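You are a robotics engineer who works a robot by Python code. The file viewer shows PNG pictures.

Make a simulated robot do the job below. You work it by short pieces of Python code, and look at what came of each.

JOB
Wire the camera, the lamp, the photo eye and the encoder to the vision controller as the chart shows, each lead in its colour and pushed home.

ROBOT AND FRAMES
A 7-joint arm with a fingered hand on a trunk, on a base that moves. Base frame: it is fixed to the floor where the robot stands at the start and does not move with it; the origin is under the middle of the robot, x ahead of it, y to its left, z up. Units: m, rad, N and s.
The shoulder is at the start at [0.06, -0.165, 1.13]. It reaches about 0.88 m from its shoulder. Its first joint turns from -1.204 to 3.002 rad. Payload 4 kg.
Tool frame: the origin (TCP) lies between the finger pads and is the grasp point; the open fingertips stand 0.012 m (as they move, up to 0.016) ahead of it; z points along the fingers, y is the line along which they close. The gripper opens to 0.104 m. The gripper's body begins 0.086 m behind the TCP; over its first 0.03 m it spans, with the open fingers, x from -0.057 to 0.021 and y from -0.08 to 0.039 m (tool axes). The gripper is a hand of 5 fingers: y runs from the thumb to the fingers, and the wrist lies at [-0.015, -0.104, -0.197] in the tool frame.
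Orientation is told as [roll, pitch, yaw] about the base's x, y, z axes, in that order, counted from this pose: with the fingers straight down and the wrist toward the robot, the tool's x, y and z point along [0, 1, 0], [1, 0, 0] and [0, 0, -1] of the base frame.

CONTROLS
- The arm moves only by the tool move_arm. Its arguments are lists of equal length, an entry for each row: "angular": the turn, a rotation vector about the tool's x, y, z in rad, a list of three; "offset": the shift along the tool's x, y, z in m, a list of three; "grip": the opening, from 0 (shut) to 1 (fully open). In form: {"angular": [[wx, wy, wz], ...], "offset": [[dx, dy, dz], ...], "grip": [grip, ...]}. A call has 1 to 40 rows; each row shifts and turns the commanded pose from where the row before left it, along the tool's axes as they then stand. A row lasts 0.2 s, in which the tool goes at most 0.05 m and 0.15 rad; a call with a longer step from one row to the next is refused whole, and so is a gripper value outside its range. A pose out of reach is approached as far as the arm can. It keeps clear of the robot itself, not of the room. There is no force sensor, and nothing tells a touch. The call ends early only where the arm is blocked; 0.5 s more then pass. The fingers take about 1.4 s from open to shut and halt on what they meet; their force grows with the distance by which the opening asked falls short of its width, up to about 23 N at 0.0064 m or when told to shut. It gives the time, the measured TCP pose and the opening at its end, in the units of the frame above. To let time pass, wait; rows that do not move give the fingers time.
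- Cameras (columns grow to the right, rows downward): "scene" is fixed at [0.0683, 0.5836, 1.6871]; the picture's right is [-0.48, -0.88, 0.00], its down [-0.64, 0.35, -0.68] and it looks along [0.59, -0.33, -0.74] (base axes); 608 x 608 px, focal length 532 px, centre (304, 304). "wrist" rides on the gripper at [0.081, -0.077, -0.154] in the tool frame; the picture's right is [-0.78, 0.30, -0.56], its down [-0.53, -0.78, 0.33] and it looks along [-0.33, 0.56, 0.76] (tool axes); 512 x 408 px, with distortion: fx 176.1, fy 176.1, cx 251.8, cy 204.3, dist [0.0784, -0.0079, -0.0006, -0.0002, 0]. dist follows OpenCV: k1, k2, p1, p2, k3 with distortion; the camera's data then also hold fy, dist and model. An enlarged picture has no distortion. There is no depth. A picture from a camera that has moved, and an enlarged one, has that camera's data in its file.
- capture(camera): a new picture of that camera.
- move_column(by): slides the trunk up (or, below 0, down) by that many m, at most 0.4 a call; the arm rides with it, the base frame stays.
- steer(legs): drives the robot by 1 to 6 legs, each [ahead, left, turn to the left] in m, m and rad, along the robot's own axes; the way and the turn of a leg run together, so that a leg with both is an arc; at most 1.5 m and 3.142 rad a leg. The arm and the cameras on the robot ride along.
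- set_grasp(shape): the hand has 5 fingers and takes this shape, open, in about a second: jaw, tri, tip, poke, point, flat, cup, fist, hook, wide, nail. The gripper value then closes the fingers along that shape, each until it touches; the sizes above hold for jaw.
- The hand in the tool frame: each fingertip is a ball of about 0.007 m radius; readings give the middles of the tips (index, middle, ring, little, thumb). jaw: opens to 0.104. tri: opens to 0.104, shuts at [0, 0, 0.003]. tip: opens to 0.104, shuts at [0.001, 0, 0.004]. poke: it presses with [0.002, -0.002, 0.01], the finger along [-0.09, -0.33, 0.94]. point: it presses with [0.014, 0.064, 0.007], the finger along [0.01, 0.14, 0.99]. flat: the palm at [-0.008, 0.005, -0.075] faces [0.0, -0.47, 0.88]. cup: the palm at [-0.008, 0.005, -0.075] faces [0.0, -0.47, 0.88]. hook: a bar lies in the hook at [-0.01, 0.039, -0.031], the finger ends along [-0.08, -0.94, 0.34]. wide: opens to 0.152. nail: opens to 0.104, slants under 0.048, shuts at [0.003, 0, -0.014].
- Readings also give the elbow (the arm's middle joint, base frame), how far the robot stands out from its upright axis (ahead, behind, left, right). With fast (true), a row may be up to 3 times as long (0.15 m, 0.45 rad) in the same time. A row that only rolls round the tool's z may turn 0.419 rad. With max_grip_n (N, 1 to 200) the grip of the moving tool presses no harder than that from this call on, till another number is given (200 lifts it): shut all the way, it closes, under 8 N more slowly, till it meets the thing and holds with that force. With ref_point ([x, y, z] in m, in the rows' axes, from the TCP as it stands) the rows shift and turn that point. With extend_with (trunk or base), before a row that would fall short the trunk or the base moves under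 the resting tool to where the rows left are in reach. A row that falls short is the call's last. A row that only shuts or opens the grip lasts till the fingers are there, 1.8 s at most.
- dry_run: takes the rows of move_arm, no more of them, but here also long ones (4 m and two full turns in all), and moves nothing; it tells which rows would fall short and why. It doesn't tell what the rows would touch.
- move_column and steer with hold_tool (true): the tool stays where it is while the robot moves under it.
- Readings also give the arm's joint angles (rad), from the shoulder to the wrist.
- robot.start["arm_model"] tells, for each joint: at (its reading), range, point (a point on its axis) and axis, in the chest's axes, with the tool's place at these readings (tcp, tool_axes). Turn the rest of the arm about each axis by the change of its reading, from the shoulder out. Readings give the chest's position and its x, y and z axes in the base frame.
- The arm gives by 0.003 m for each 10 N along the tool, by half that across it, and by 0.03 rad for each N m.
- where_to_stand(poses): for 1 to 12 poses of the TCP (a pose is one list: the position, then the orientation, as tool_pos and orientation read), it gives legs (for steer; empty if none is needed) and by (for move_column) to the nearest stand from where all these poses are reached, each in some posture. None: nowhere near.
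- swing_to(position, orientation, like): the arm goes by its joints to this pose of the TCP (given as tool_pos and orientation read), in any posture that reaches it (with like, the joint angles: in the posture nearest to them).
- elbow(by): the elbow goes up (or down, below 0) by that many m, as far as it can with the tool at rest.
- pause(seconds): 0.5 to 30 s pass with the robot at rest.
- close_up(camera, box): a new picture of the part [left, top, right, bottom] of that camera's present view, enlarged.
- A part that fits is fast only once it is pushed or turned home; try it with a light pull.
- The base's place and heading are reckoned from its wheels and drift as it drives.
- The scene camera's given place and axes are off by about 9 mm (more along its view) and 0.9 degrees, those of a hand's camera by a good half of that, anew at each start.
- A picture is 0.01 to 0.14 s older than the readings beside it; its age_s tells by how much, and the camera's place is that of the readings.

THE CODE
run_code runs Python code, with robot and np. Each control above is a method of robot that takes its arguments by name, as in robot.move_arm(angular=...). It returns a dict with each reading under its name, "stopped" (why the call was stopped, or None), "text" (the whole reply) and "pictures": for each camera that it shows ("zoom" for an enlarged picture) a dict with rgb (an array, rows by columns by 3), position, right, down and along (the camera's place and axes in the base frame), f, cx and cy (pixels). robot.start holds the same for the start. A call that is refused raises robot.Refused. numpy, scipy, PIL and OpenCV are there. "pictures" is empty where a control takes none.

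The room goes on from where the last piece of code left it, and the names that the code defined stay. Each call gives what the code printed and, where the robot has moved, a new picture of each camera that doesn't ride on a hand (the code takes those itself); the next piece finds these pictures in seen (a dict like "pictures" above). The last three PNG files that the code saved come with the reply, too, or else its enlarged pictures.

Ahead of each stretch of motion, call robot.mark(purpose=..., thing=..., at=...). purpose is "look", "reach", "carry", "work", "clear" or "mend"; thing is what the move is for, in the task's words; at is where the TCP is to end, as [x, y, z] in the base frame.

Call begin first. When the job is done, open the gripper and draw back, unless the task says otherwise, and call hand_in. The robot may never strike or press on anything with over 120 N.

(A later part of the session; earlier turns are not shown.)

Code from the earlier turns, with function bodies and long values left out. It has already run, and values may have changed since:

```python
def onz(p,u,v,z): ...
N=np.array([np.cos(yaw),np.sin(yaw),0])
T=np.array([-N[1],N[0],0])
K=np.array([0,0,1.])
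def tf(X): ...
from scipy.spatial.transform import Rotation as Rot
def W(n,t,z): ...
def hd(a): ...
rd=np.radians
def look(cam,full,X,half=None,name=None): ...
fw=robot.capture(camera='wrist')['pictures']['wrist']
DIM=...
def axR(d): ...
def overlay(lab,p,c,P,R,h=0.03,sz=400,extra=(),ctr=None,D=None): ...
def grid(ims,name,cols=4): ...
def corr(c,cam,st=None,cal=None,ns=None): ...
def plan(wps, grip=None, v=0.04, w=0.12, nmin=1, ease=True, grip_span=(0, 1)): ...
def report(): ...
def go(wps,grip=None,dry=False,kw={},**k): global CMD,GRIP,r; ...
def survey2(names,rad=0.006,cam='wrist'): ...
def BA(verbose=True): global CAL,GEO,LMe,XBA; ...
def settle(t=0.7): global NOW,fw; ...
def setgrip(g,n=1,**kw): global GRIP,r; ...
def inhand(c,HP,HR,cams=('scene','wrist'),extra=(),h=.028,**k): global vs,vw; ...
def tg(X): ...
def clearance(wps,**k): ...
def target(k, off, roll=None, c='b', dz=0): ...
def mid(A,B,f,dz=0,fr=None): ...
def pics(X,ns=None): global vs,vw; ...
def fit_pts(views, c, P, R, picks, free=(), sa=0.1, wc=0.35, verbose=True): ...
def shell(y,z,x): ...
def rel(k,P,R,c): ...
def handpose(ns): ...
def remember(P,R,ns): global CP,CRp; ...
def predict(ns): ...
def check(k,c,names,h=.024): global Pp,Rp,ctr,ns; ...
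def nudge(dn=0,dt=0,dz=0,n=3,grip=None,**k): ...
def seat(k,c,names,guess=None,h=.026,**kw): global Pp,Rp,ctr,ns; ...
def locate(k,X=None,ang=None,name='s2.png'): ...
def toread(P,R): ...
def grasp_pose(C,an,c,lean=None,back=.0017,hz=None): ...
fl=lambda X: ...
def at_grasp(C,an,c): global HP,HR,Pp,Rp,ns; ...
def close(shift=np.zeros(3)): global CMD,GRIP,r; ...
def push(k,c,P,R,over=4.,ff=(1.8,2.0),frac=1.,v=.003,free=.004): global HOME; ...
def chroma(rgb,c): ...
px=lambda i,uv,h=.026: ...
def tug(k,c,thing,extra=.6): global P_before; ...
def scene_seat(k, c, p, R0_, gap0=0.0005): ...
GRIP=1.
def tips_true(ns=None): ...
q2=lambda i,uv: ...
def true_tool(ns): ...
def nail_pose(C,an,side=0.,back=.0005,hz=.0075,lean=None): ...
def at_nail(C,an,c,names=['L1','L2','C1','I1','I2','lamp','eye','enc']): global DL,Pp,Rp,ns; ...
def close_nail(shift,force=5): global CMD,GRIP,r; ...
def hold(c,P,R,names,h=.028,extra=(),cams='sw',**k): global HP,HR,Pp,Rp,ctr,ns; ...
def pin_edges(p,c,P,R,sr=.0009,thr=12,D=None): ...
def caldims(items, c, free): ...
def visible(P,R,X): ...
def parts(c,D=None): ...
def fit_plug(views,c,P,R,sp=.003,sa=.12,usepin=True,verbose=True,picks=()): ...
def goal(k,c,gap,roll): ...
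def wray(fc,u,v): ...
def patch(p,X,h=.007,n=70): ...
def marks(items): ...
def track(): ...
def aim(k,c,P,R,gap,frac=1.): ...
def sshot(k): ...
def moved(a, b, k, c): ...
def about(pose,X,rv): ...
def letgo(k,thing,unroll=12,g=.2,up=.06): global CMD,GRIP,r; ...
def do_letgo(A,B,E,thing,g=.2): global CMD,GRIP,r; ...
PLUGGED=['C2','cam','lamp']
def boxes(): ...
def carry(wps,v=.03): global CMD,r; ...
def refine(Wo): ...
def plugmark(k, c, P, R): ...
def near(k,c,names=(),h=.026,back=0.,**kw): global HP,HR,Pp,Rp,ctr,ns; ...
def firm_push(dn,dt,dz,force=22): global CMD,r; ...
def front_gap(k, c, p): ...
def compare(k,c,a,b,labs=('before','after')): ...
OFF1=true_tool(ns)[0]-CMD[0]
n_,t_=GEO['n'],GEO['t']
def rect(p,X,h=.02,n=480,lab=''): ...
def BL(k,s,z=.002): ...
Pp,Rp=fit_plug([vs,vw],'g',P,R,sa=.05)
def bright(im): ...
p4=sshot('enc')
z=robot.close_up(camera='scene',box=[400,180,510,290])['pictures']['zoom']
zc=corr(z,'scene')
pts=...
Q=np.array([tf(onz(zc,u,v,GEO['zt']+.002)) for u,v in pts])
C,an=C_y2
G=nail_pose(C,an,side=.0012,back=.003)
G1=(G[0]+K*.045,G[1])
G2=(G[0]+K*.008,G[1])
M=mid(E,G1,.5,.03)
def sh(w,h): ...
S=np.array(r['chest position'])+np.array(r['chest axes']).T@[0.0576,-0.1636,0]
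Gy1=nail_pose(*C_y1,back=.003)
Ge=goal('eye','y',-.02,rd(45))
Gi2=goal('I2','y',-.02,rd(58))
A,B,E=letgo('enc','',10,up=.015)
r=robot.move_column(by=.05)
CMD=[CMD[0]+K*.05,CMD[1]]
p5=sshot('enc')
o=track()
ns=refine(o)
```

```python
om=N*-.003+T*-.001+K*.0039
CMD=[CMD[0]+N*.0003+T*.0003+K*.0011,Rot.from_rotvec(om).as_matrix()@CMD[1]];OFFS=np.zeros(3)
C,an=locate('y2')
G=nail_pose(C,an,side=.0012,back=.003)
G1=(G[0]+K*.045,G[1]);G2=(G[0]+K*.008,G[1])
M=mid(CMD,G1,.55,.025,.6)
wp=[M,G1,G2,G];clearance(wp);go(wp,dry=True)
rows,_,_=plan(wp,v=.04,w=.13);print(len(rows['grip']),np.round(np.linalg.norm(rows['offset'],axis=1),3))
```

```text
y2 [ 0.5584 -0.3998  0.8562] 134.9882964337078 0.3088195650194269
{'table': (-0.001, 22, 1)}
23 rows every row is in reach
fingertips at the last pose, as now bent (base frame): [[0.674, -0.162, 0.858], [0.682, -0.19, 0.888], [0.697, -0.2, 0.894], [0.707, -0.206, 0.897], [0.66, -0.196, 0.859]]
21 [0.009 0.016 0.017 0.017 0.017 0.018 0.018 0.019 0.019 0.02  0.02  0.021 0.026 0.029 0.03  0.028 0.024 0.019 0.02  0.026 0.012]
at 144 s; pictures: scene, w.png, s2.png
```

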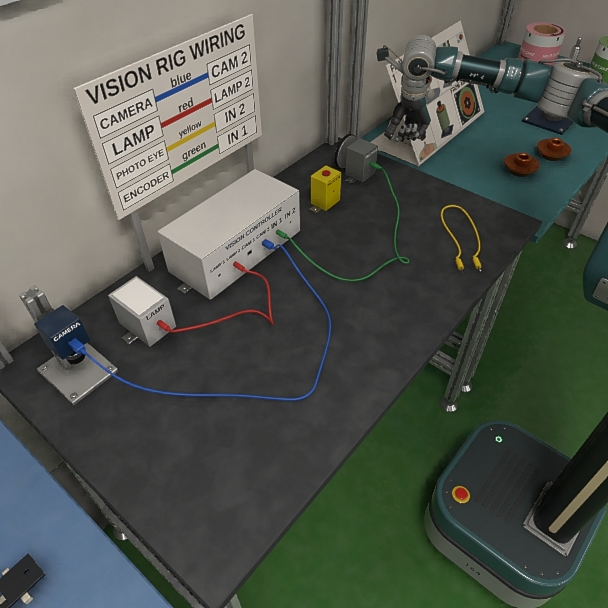

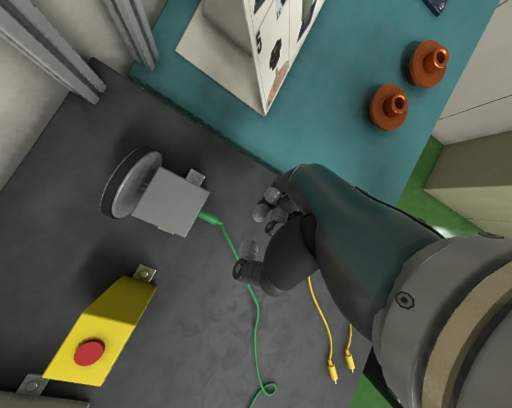

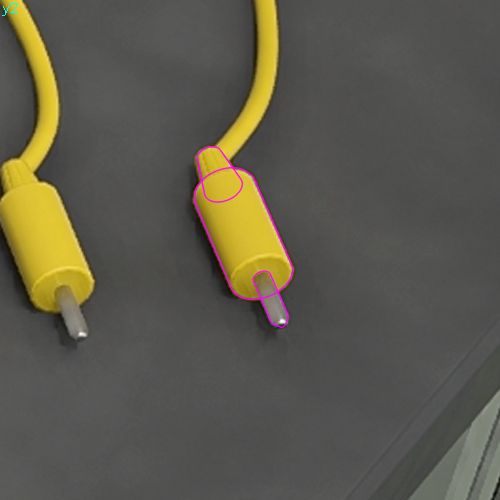

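```python
def chain(segs,**kw):
    global r,CMD,GRIP
    rows=dict(angular=[],offset=[],grip=[])
    for w_,k in segs:
        rr,end,g_=plan(w_,**k);CMD=list(end);GRIP=g_
        for k_ in rows: rows[k_]+=rr[k_]
    print(len(rows['grip']),'rows');r=robot.move_arm(**rows,**kw);report()
    if r['stopped'] or 'short' in r['text']: print(r['text'])
G15=(G[0]+K*.022,G[1])
robot.mark(purpose='reach',thing='yellow lead plug',at=fl(G[0]))
chain([([M,G1,G15],dict(v=.04,w=.125)),([(G[0]+K*.001,G[1])],dict(v=.007,ease=False))]);settle()
at_nail(C,an,'y',['L1','C1','I2','eye'])
```

```text
26 rows
t 149.6 stop None tcp [ 0.5606 -0.4036  0.8444] err mm [-0.5413  1.1018  0.6157] rot [-0.0273  0.3308 -0.0984] gap 0.0219 
  q [1.028, 1.206, -1.574, 2.398, -2.279, 0.73, -2.52] idx [0.0033, 0.0186, -0.0135] th [0.0027, -0.0186, -0.0155] chest z 1.1773
settled [ 0.5624 -0.401   0.8439] err mm [1.2813 3.6747 0.0936] rot [ 0.0029 -0.0025  0.0008]
refine ['L1', 'I2', 'eye'] [-0.3174 -2.2486 -0.0517 -2.4165 -0.1572  1.154 ] res 0.4
true-cmd [ 0.0496  1.4016 -0.0713] tips z [0.0075 0.0093] pinch - plug (along, left, up) mm [-2.039   0.1934  2.3074]
at 150 s; pictures: scene, sheet.png, w.png, s1.png
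```

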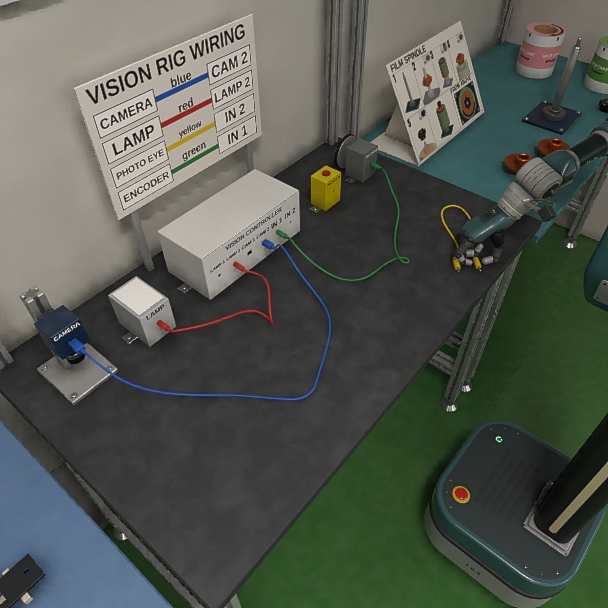

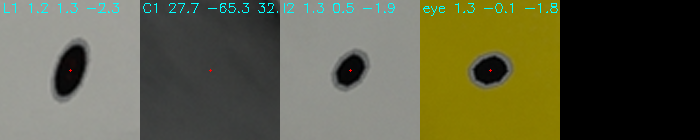

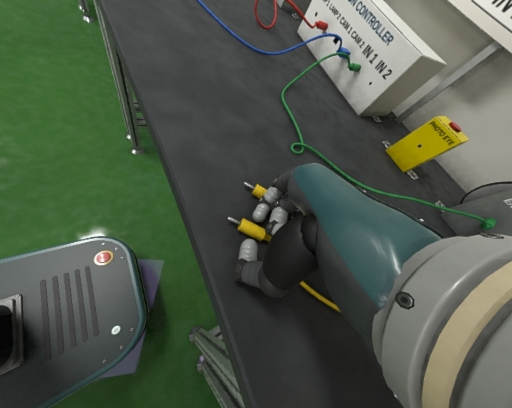

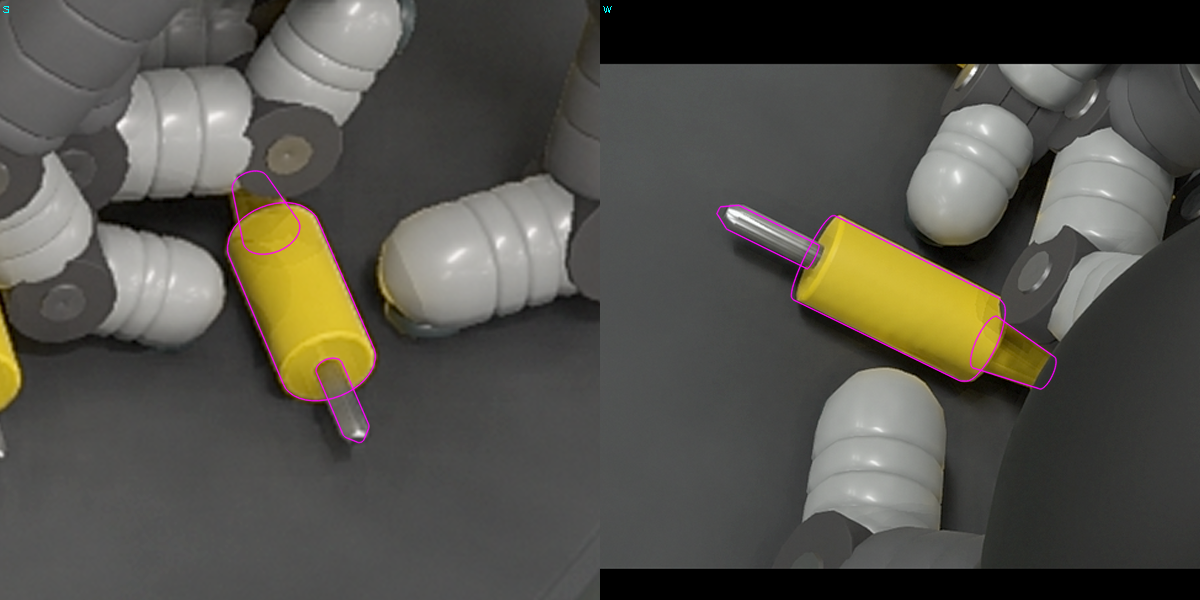

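```python
robot.mark(purpose='reach',thing='yellow lead plug',at=fl(CMD[0]-K*.0018))
close_nail(-K*.0018-hd(an)*.0011)
Rp=axR(hd(an));hold('y',C+Rp[:,0]*DIM['y']['L']/2,Rp,['L1','I2','eye'])
```

```text
t 151.4 stop None tcp [ 0.5628 -0.4041  0.8421] err mm [0.8409 1.3802 0.1157] rot [-0.0245  0.3282 -0.0969] gap 0.008 
  q [1.026, 1.206, -1.574, 2.396, -2.285, 0.724, -2.52] idx [0.003, 0.0099, -0.0141] th [0.0039, -0.0127, -0.0167] chest z 1.1773
settled [ 0.5635 -0.4024  0.8435] err mm [1.5684 3.0901 1.4892] rot [ 0.0018 -0.0049 -0.    ]
refine ['L1', 'I2', 'eye'] [-0.8878 -1.8969 -0.3986 -0.772   1.3729  2.0448] res 0.4
fit pts [48, 214] [32, 64] med 0.049 shift mm [-0.6917 -1.4354 -0.1307] turn deg [-0.0003 -0.4357  1.6698]
in tool: face [ 0.0177 -0.0024 -0.0101] axis [ 0.9829 -0.0271  0.182 ] centre [ 0.0048 -0.0021 -0.0125] true-cmd [-0.2334  1.7753  0.9432]
at 151 s; pictures: scene, sheet.png, w.png, s1.png
```

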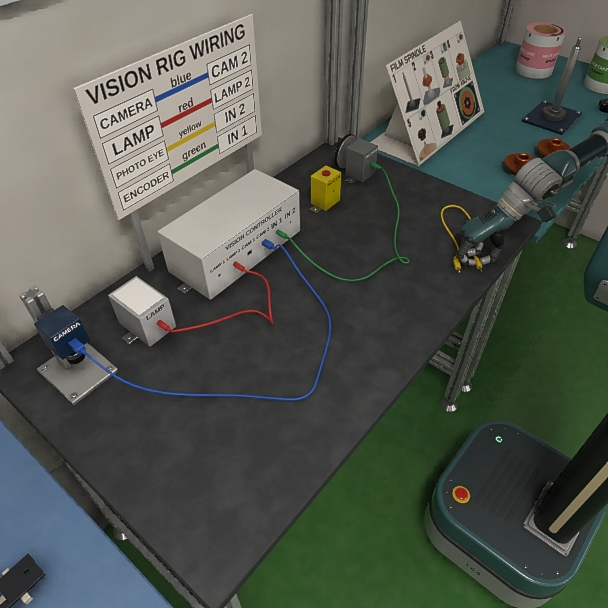

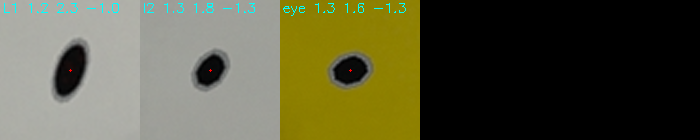

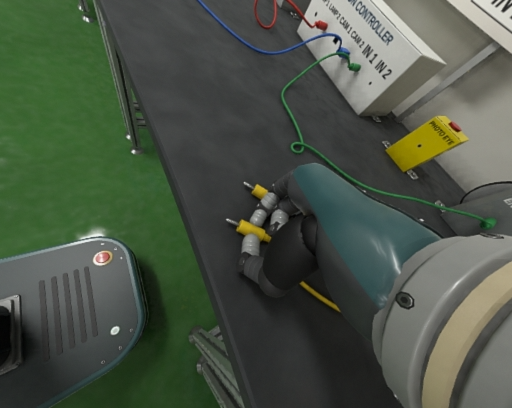

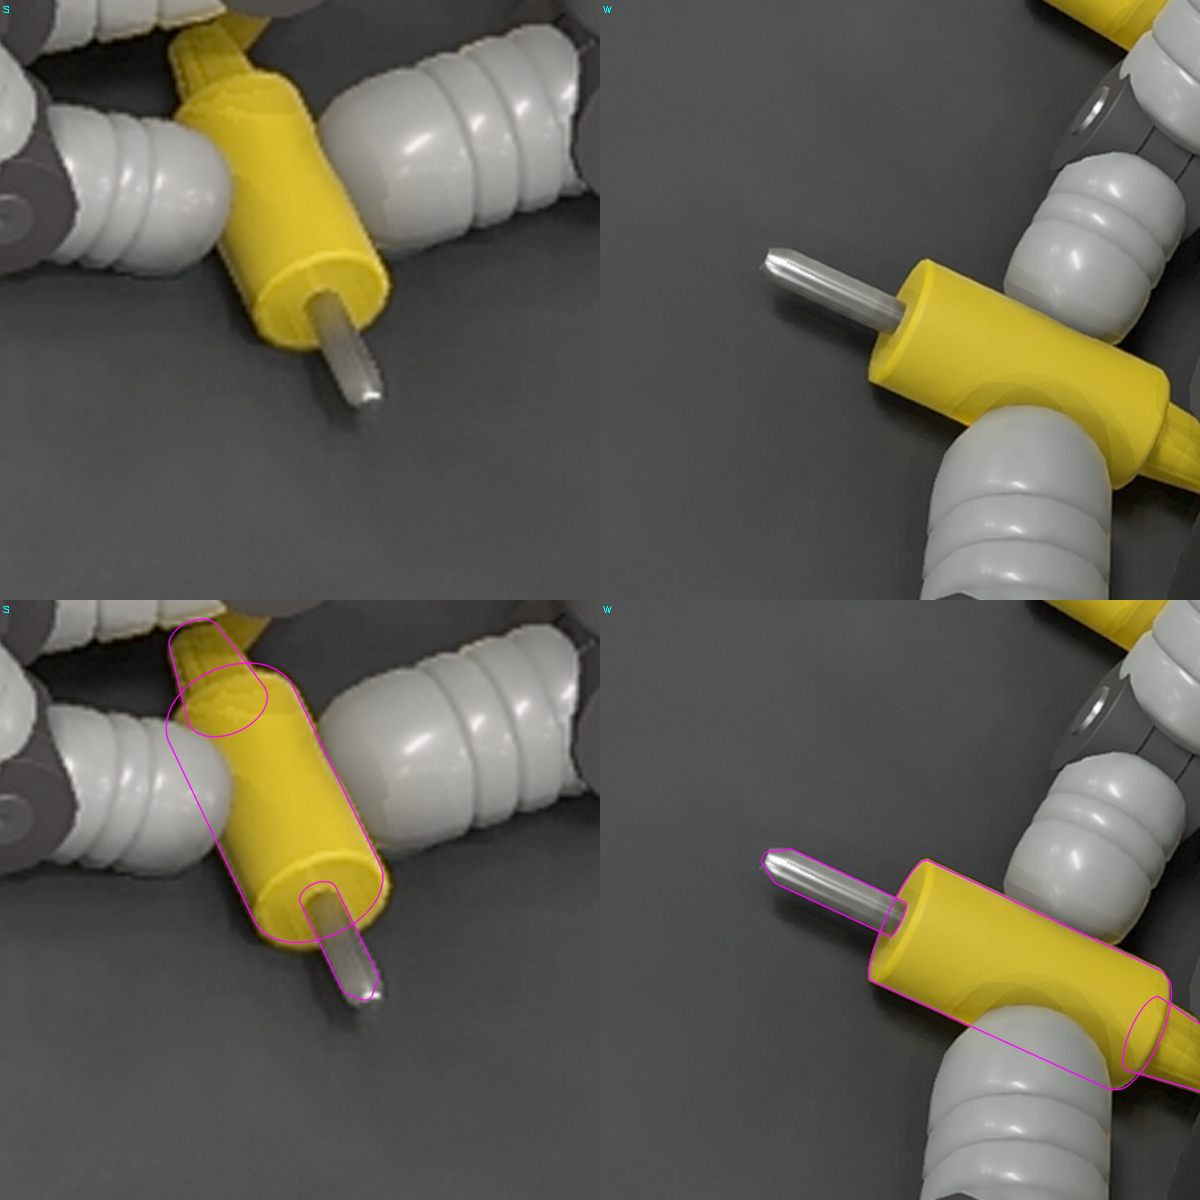

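```python
OFFS=np.zeros(3);ROLL=rd(45)
Gs=goal('eye','y',.030,ROLL);Gi=goal('eye','y',-.014,ROLL)
L0=(CMD[0]+K*.022,CMD[1])
w1=(W(.64,-.41,.90),mid(CMD,Gs,.35)[1]);w2=(W(.79,-.375,.903),mid(CMD,Gs,.88)[1])
clearance([L0,w1,w2,Gs,Gi]);go([L0,w1,w2,Gs,Gi],dry=True);print(tf(Gs[0]))
```

```text
{'eye': (0.0045, 23, 13), 'enc': (0.0333, 23, 18), 'table': (0.0199, 0, 1)}
24 rows every row is in reach
fingertips at the last pose, as now bent (base frame): [[1.003, -0.018, 0.888], [0.991, -0.04, 0.924], [0.976, -0.047, 0.93], [0.965, -0.053, 0.933], [0.997, -0.004, 0.905]]
[ 0.887  -0.3568  0.8842]
at 151 s; pictures: scene
```

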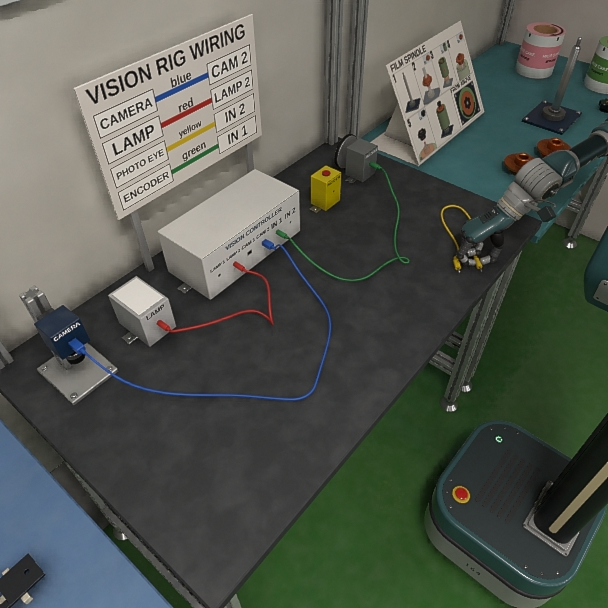

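```python
robot.mark(purpose='carry',thing='yellow lead plug to the photo eye',at=fl(Gs[0]))
carry([L0,w1,w2,Gs],v=.03)
ns=np.zeros(6);ims=[]
for k,s_ in(('eye',1),('eye',-1),('enc',1)):
    X=BL(k,s_);p=look('wrist',corr(fw,'wrist'),X)
    if p is not None: ims.append(rect(corr(p,'wrist',ns=ns),X,lab=k+str(s_)))
grid(ims,'s2.png',3)
hold('y',None,None,[]);rel('eye',Pp,Rp,'y')
```

```text
t 157.1 stop None tcp [ 0.8875 -0.3552  0.8835] err mm [ 0.594   1.6051 -0.6578] rot [ 0.2457 -0.0787 -0.2264] gap 0.0073 
  q [1.236, 0.433, -1.253, 1.229, -1.904, 1.443, -0.714] idx [0.0042, 0.0101, -0.0134] th [0.0026, -0.0134, -0.0153] chest z 1.1845
settled [ 0.8867 -0.3566  0.8833] err mm [-0.2926  0.2805 -0.8254] rot [-0.0002  0.0038  0.0022]
refine [] [0. 0. 0. 0. 0. 0.] res 0.0
fit pts [68, 226] [50, 63] med 0.064 shift mm [ 0.1056  0.5724 -0.5539] turn deg [-0.0002  1.0542  1.8422]
in tool: face [ 0.0176 -0.0028 -0.009 ] axis [ 0.9781 -0.0593  0.1996] centre [ 0.0048 -0.0021 -0.0117] true-cmd [-0.2926  0.2805 -0.8254]
tip-socket mm [-30.134    1.8836  -1.2338] face-socket [-43.9238   1.3602  -1.3177] axis [0.9993 0.0379 0.0061] z-axis [ 0.0226 -0.7091  0.7047]
at 157 s; pictures: scene, s2.png, w.png, s1.png
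```

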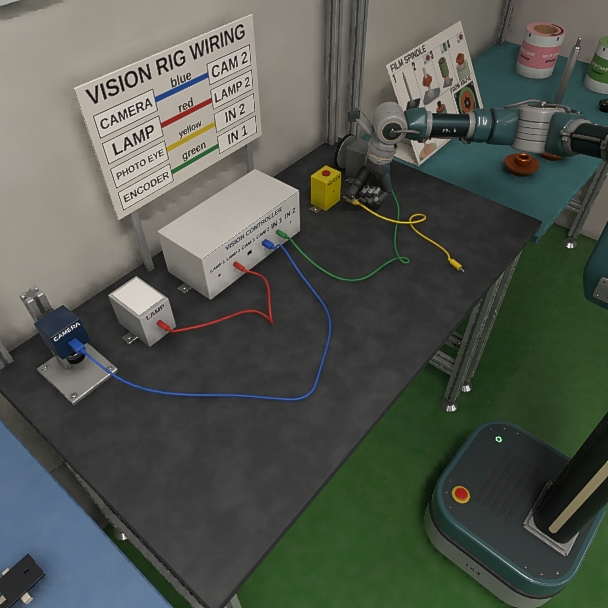

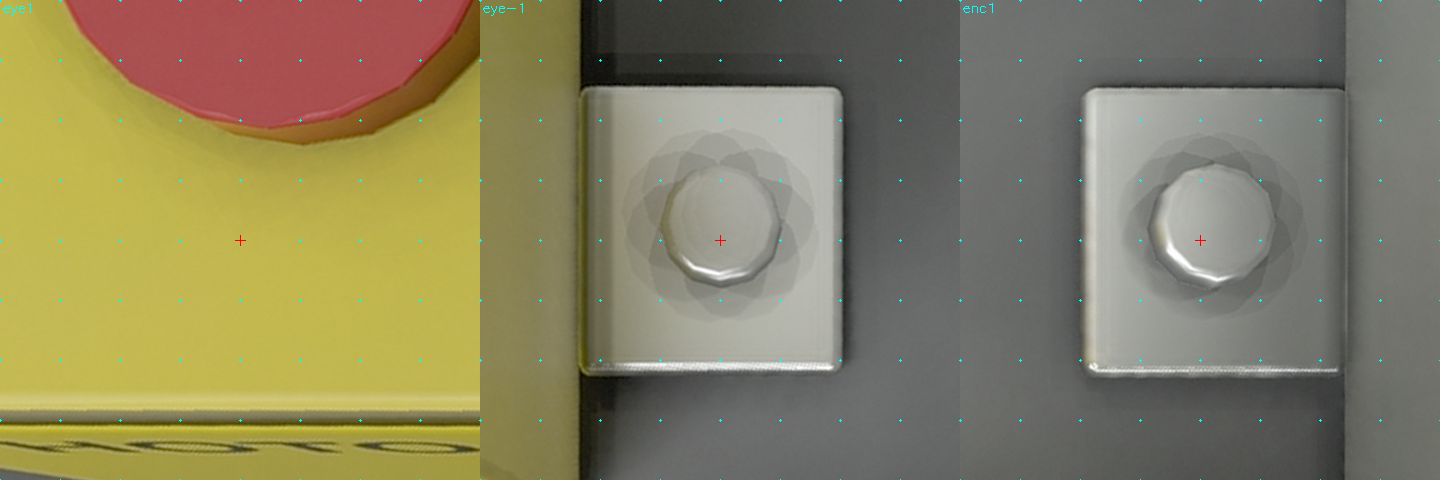

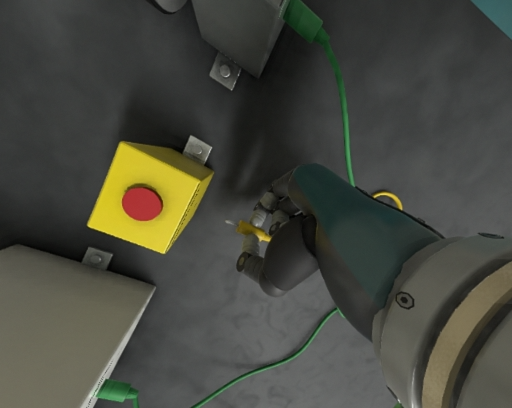

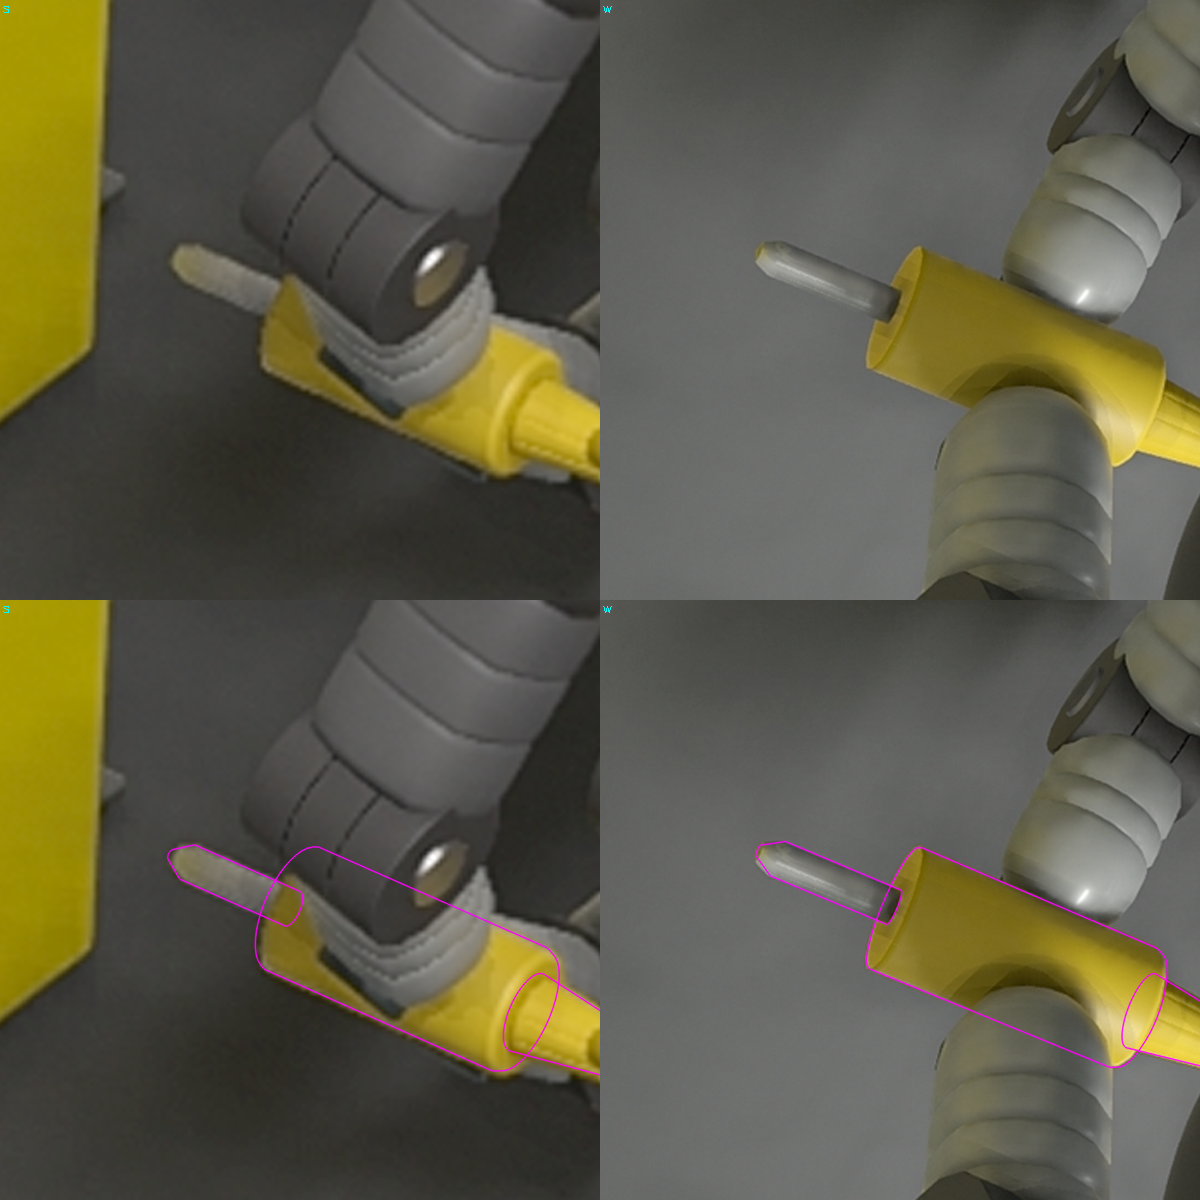

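```python
ns=np.r_[-n_*.0006+t_*.0003,0,0,0]
P,R=predict(ns);ctr=P.copy();pics(ctr,ns)
Pp,Rp=fit_plug([vs,vw],'y',P,R,sa=.05);remember(Pp,Rp,ns);rel('eye',Pp,Rp,'y')
Pt,Rt=true_tool(ns);HP=Rt.T@(Pp-Pt);HR=Rt.T@Rp;print(HP,HR[:,0])
marks([BL('eye',-1,.003),BL('enc',1,.003),((97,259),GEO['zt']+.003)])
A=aim('eye','y',Pp,Rp,.003,.9)
robot.mark(purpose='carry',thing='yellow lead plug to the photo eye',at=fl(A[0]))
go([A],v=.008);settle();near('eye','y')
ims=[]
for k,s_ in(('eye',-1),('enc',1)):
    X=BL(k,s_);ims.append(rect(corr(look('wrist',corr(fw,'wrist'),X),'wrist',ns=ns),X,lab=k+str(s_)))
grid(ims,'s2.png',2)
```

```text
fit pts [74, 222] [50, 58] med 0.061 shift mm [ 0.0758 -0.0605  0.2095] turn deg [-0.0001 -0.0029 -0.0038]
tip-socket mm [-30.6571   2.1233  -1.0246] face-socket [-44.447    1.6011  -1.1084] axis [0.9993 0.0378 0.0061] z-axis [ 0.0226 -0.7091  0.7047]
[ 0.0177 -0.0029 -0.0092] [ 0.9781 -0.0592  0.1996]
t 158.4 stop None tcp [ 0.9157 -0.3557  0.8845] err mm [ 0.8909  1.6997 -0.8441] rot [ 0.2434 -0.0914 -0.2255] gap 0.0072 
  q [1.265, 0.363, -1.253, 1.073, -1.902, 1.429, -0.759] idx [0.0042, 0.0101, -0.0134] th [0.0027, -0.0131, -0.0152] chest z 1.1845
settled [ 0.9145 -0.3561  0.884 ] err mm [-0.3007  1.2945 -1.3652] rot [-0.0032 -0.0027  0.0049]
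_m0 0.83 [0.5782 0.1689]; _m1 0.97 [0.823  0.4359]; _m2 0.97 [ 0.0265 -0.0806]; refine ['_m0', '_m1', '_m2'] [-0.3764 -0.3469  0.5008 -0.324   0.2995 -1.3007] res 0.6
predicted: tip-socket mm [-2.9069  0.6326  0.1697] face-socket [-16.7065   0.5616   0.0788] axis [1.     0.0051 0.0066] z-axis [-0.001  -0.7071  0.7071]
fit pts [62, 216] [28, 50] med 0.075 shift mm [0.2904 0.0177 0.1221] turn deg [-0.0001 -0.1598 -1.3273]
tip-socket mm [-2.6186  0.1516 -0.0966] face-socket [-16.417    0.3338   0.0114] axis [ 0.9999 -0.0132 -0.0078] z-axis [-0.0038 -0.7071  0.7071]
in tool: face [ 0.018  -0.0027 -0.0093] axis [ 0.9797 -0.0361  0.1971] true-cmd [-0.7613  1.1381 -0.8558]
at 158 s; pictures: scene, w.png, s1.png, s2.png
```

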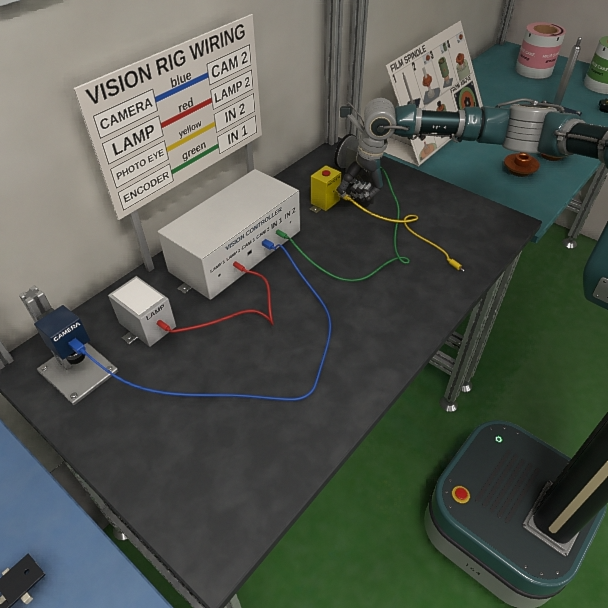

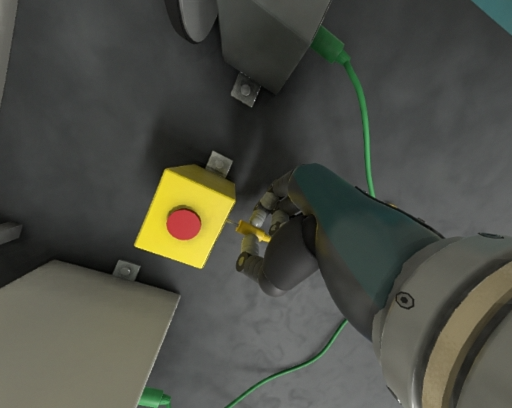

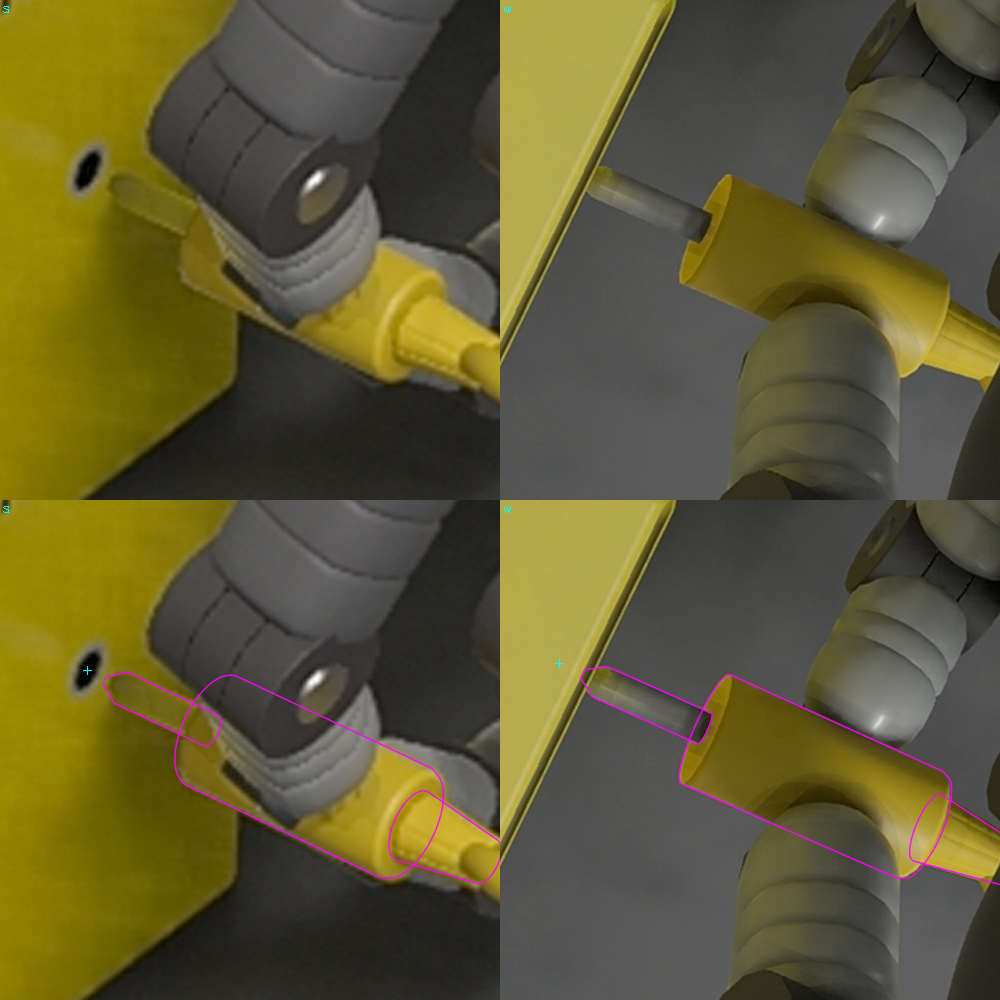

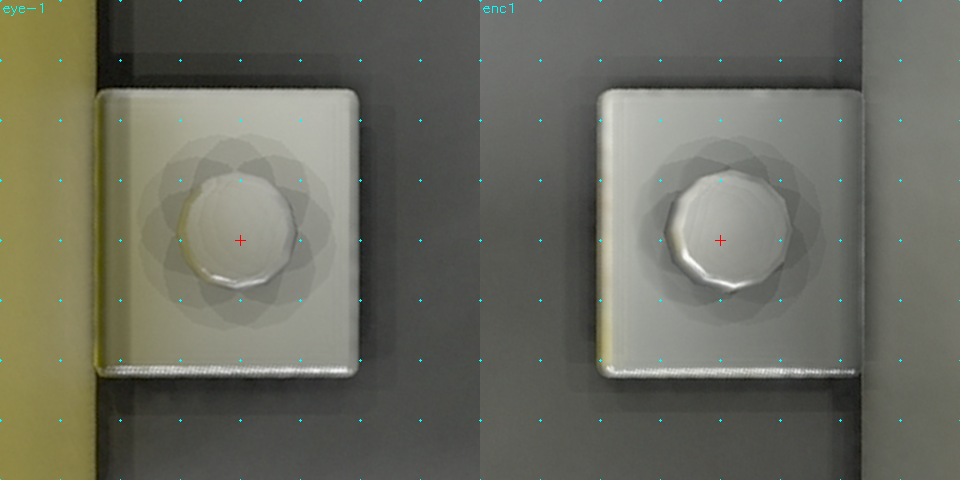

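```python
marks([BL('eye',-1,.003),BL('enc',1,.003),((126,271),GEO['zt']+.003)])
Pq=Pp-n_*.0004
B=aim('eye','y',Pq,Rp,-.004,0)
robot.mark(purpose='work',thing='yellow lead plug into the photo eye',at=fl(B[0]))
go([B],v=.002,ease=False);settle();near('eye','y',usepin=False)
```

```text
t 159.6 stop None tcp [ 0.9218 -0.3562  0.8857] err mm [-0.0088  1.2189  0.2593] rot [ 0.2434 -0.0914 -0.2255] gap 0.0072 
  q [1.272, 0.344, -1.253, 1.028, -1.901, 1.424, -0.784] idx [0.0042, 0.0101, -0.0134] th [0.0027, -0.0131, -0.0152] chest z 1.1845
settled [ 0.9212 -0.3566  0.8847] err mm [-0.6082  0.8504 -0.7876] rot [-0.0033 -0.0031  0.003 ]
_m0 0.97 [ 0.4172 -0.0815]; _m1 0.98 [ 0.3941 -0.0421]; _m2 0.99 [ 0.4144 -0.0388]; refine ['_m0', '_m1', '_m2'] [-0.326  -0.042   0.0158 -0.2199  0.2741  0.0285] res 0.1
predicted: tip-socket mm [ 4.1623 -0.2366  0.1083] face-socket [-9.636  -0.0469  0.2102] axis [ 0.9999 -0.0137 -0.0074] z-axis [-0.0045 -0.7071  0.7071]
fit pts [48, 216] [0, 0] med 0.044 shift mm [-0.5228  0.2114 -0.5493] turn deg [-0.0002  1.8457 -0.515 ]
tip-socket mm [ 3.6278  0.425  -1.226 ] face-socket [-10.163    0.388   -0.7221] axis [ 0.9993  0.0027 -0.0365] z-axis [ 0.0277 -0.7073  0.7064]
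in tool: face [ 0.0174 -0.0024 -0.0084] axis [ 0.9731 -0.0272  0.2287] true-cmd [-0.9874  0.9058 -0.7608]
at 160 s; pictures: scene, marks.png, w.png, s1.png
```

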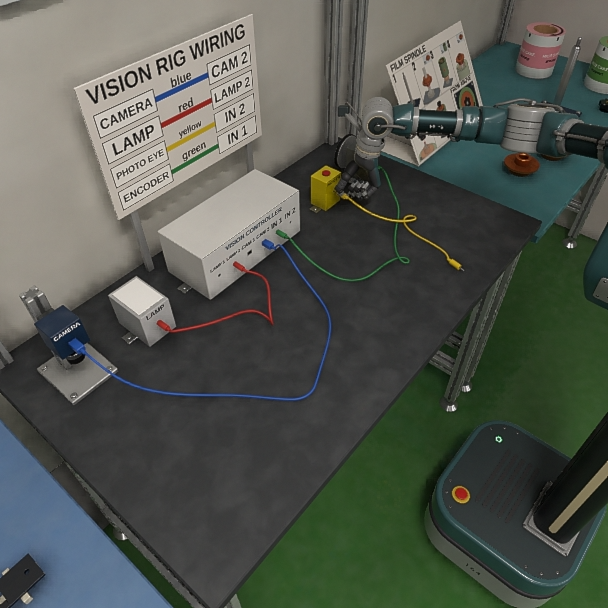

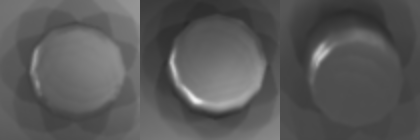

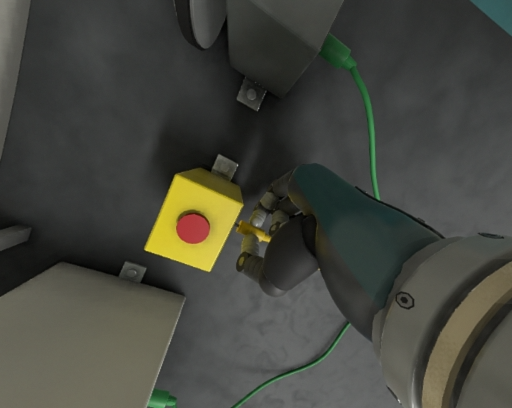

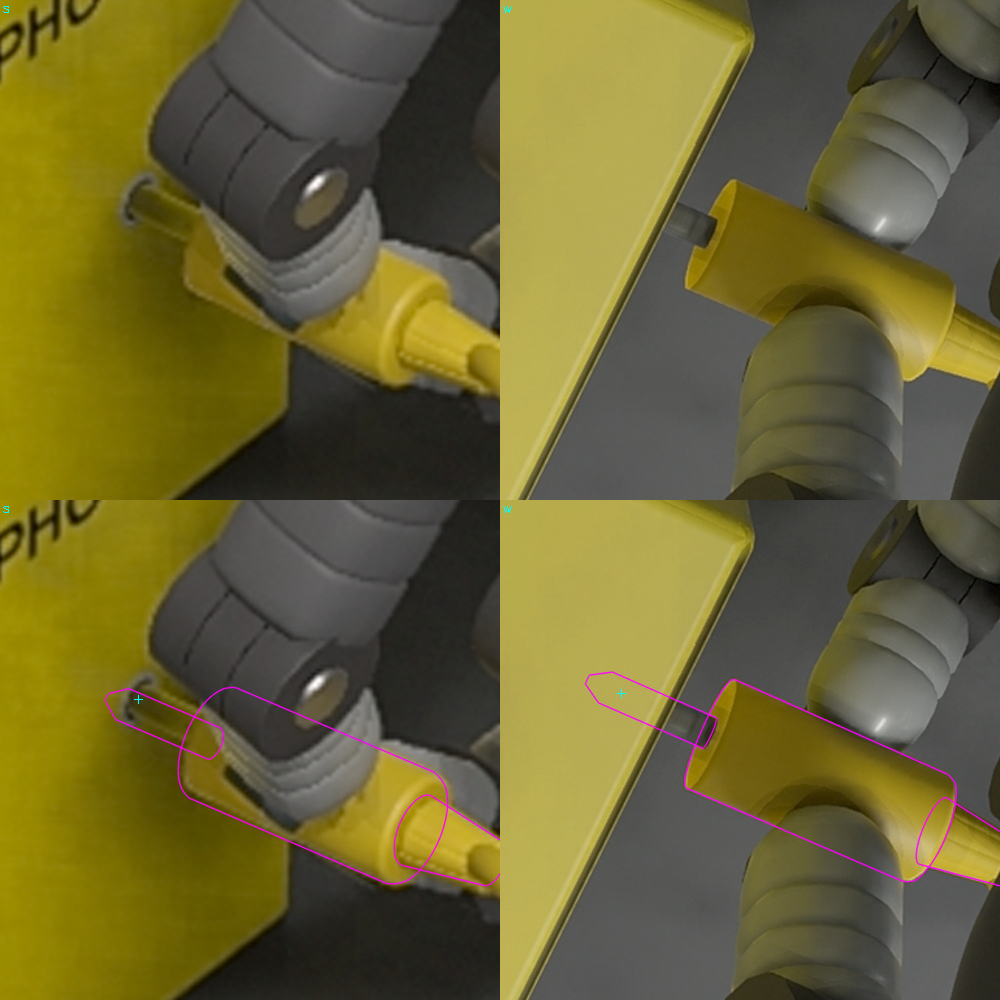

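```python
p0=sshot('eye')
robot.mark(purpose='work',thing='yellow lead plug: push home in the photo eye',at=fl(CMD[0]+n_*.017))
firm_push(17,.6,1.0);p1=sshot('eye')
def show(k,c,ps,h=.022,sz=460):
    grid([overlay(l,v_,cc,LMe[k],axR(n_),h=h,sz=sz,ctr=LMe[k]-n_*.015) for cc in(None,c) for l,v_ in ps],'s1.png',len(ps))
show('eye','y',[('before',p0),('after',p1)],sz=560)
o=track();ns=refine(o);print('true-cmd',tf(toread(*true_tool(ns))[0]-CMD[0])*1e3)
```

```text
t 161.5 stop None tcp [ 0.934  -0.3547  0.8852] err mm [-4.7833  1.7636 -1.2407] rot [ 0.2411 -0.0899 -0.2295] gap 0.0058 
  q [1.292, 0.293, -1.253, 0.913, -1.892, 1.415, -0.841] idx [0.0046, 0.0094, -0.0128] th [0.002, -0.0106, -0.0163] chest z 1.1834
settled [ 0.9345 -0.3562  0.886 ] err mm [-4.2953  0.2843 -0.4092] rot [-0.0051 -0.0014  0.0012]
lost _m0 0.588515
_m1 0.97 [ 0.8013 -0.3146]; _m2 0.98 [1.0893 0.8446]; refine ['_m1', '_m2'] [-0.652  -0.1631 -0.9134 -0.5491  0.4863  0.1861] res 0.2
true-cmd [-5.0864  0.2925 -1.3094]
at 161 s; pictures: scene, w.png, s1.png
```

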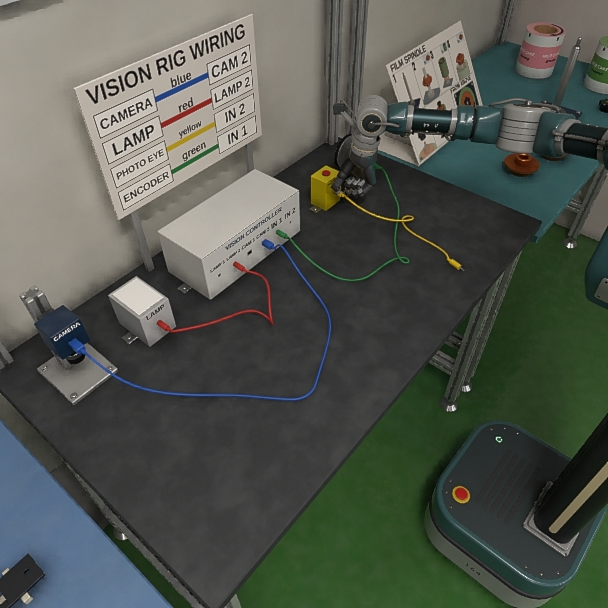

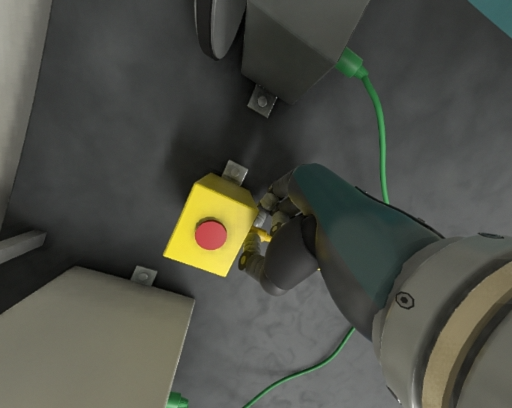

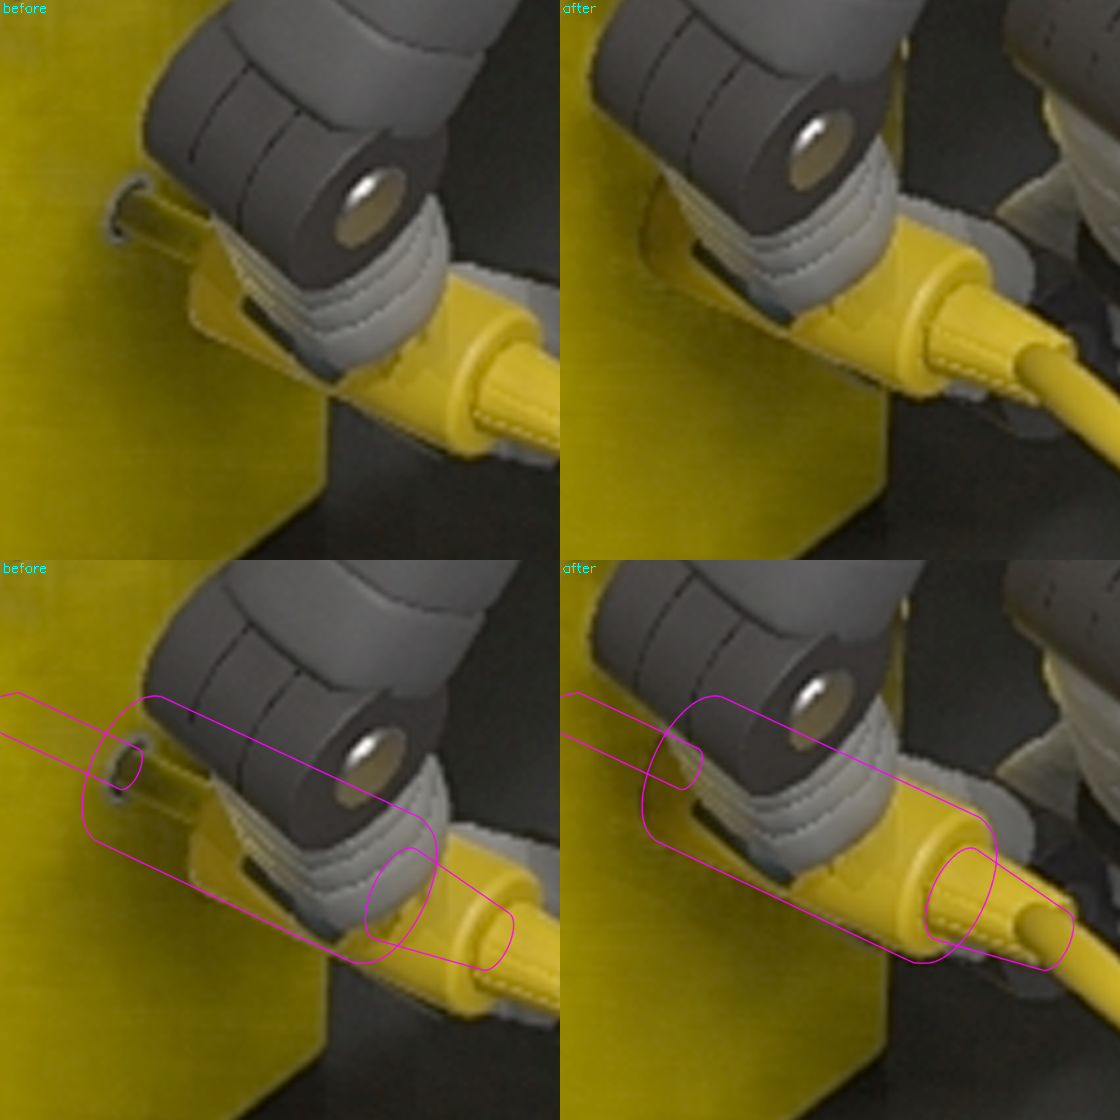

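```python
robot.mark(purpose='work',thing='yellow lead plug: light pull check at the photo eye',at=fl(CMD[0]-n_*.0075))
nudge(-7.6,-.2,-1.3,n=4);p2=sshot('eye');show('eye','y',[('pushed',p1),('pulled',p2)],sz=560)
o=track();ns=refine(o);print('true-cmd',tf(toread(*true_tool(ns))[0]-CMD[0])*1e3)
C,an=locate('y1',ang=165)
```

```text
t 162.5 stop None tcp [ 0.9338 -0.3549  0.8851] err mm [ 2.6117  1.8729 -0.0407] rot [ 0.2445 -0.0944 -0.227 ] gap 0.0053 
  q [1.286, 0.312, -1.253, 0.953, -1.895, 1.414, -0.82] idx [0.0046, 0.0094, -0.0128] th [0.0032, -0.0107, -0.0156] chest z 1.1838
settled [ 0.9332 -0.3553  0.8847] err mm [ 1.9813  1.552  -0.3998] rot [-0.003  -0.0074  0.0013]
lost _m0 0.6777769
_m1 0.97 [0.785  0.9913]; _m2 0.98 [0.8305 0.925 ]; refine ['_m1', '_m2'] [-0.2964 -0.972   0.1245 -0.8029  0.2618  0.1654] res 0.1
true-cmd [ 1.2597  0.6246 -0.2893]
y1 [ 0.5938 -0.3643  0.8562] 166.98169823650974 0.2591640322111161
at 163 s; pictures: scene, s1.png, w.png, s2.png
```

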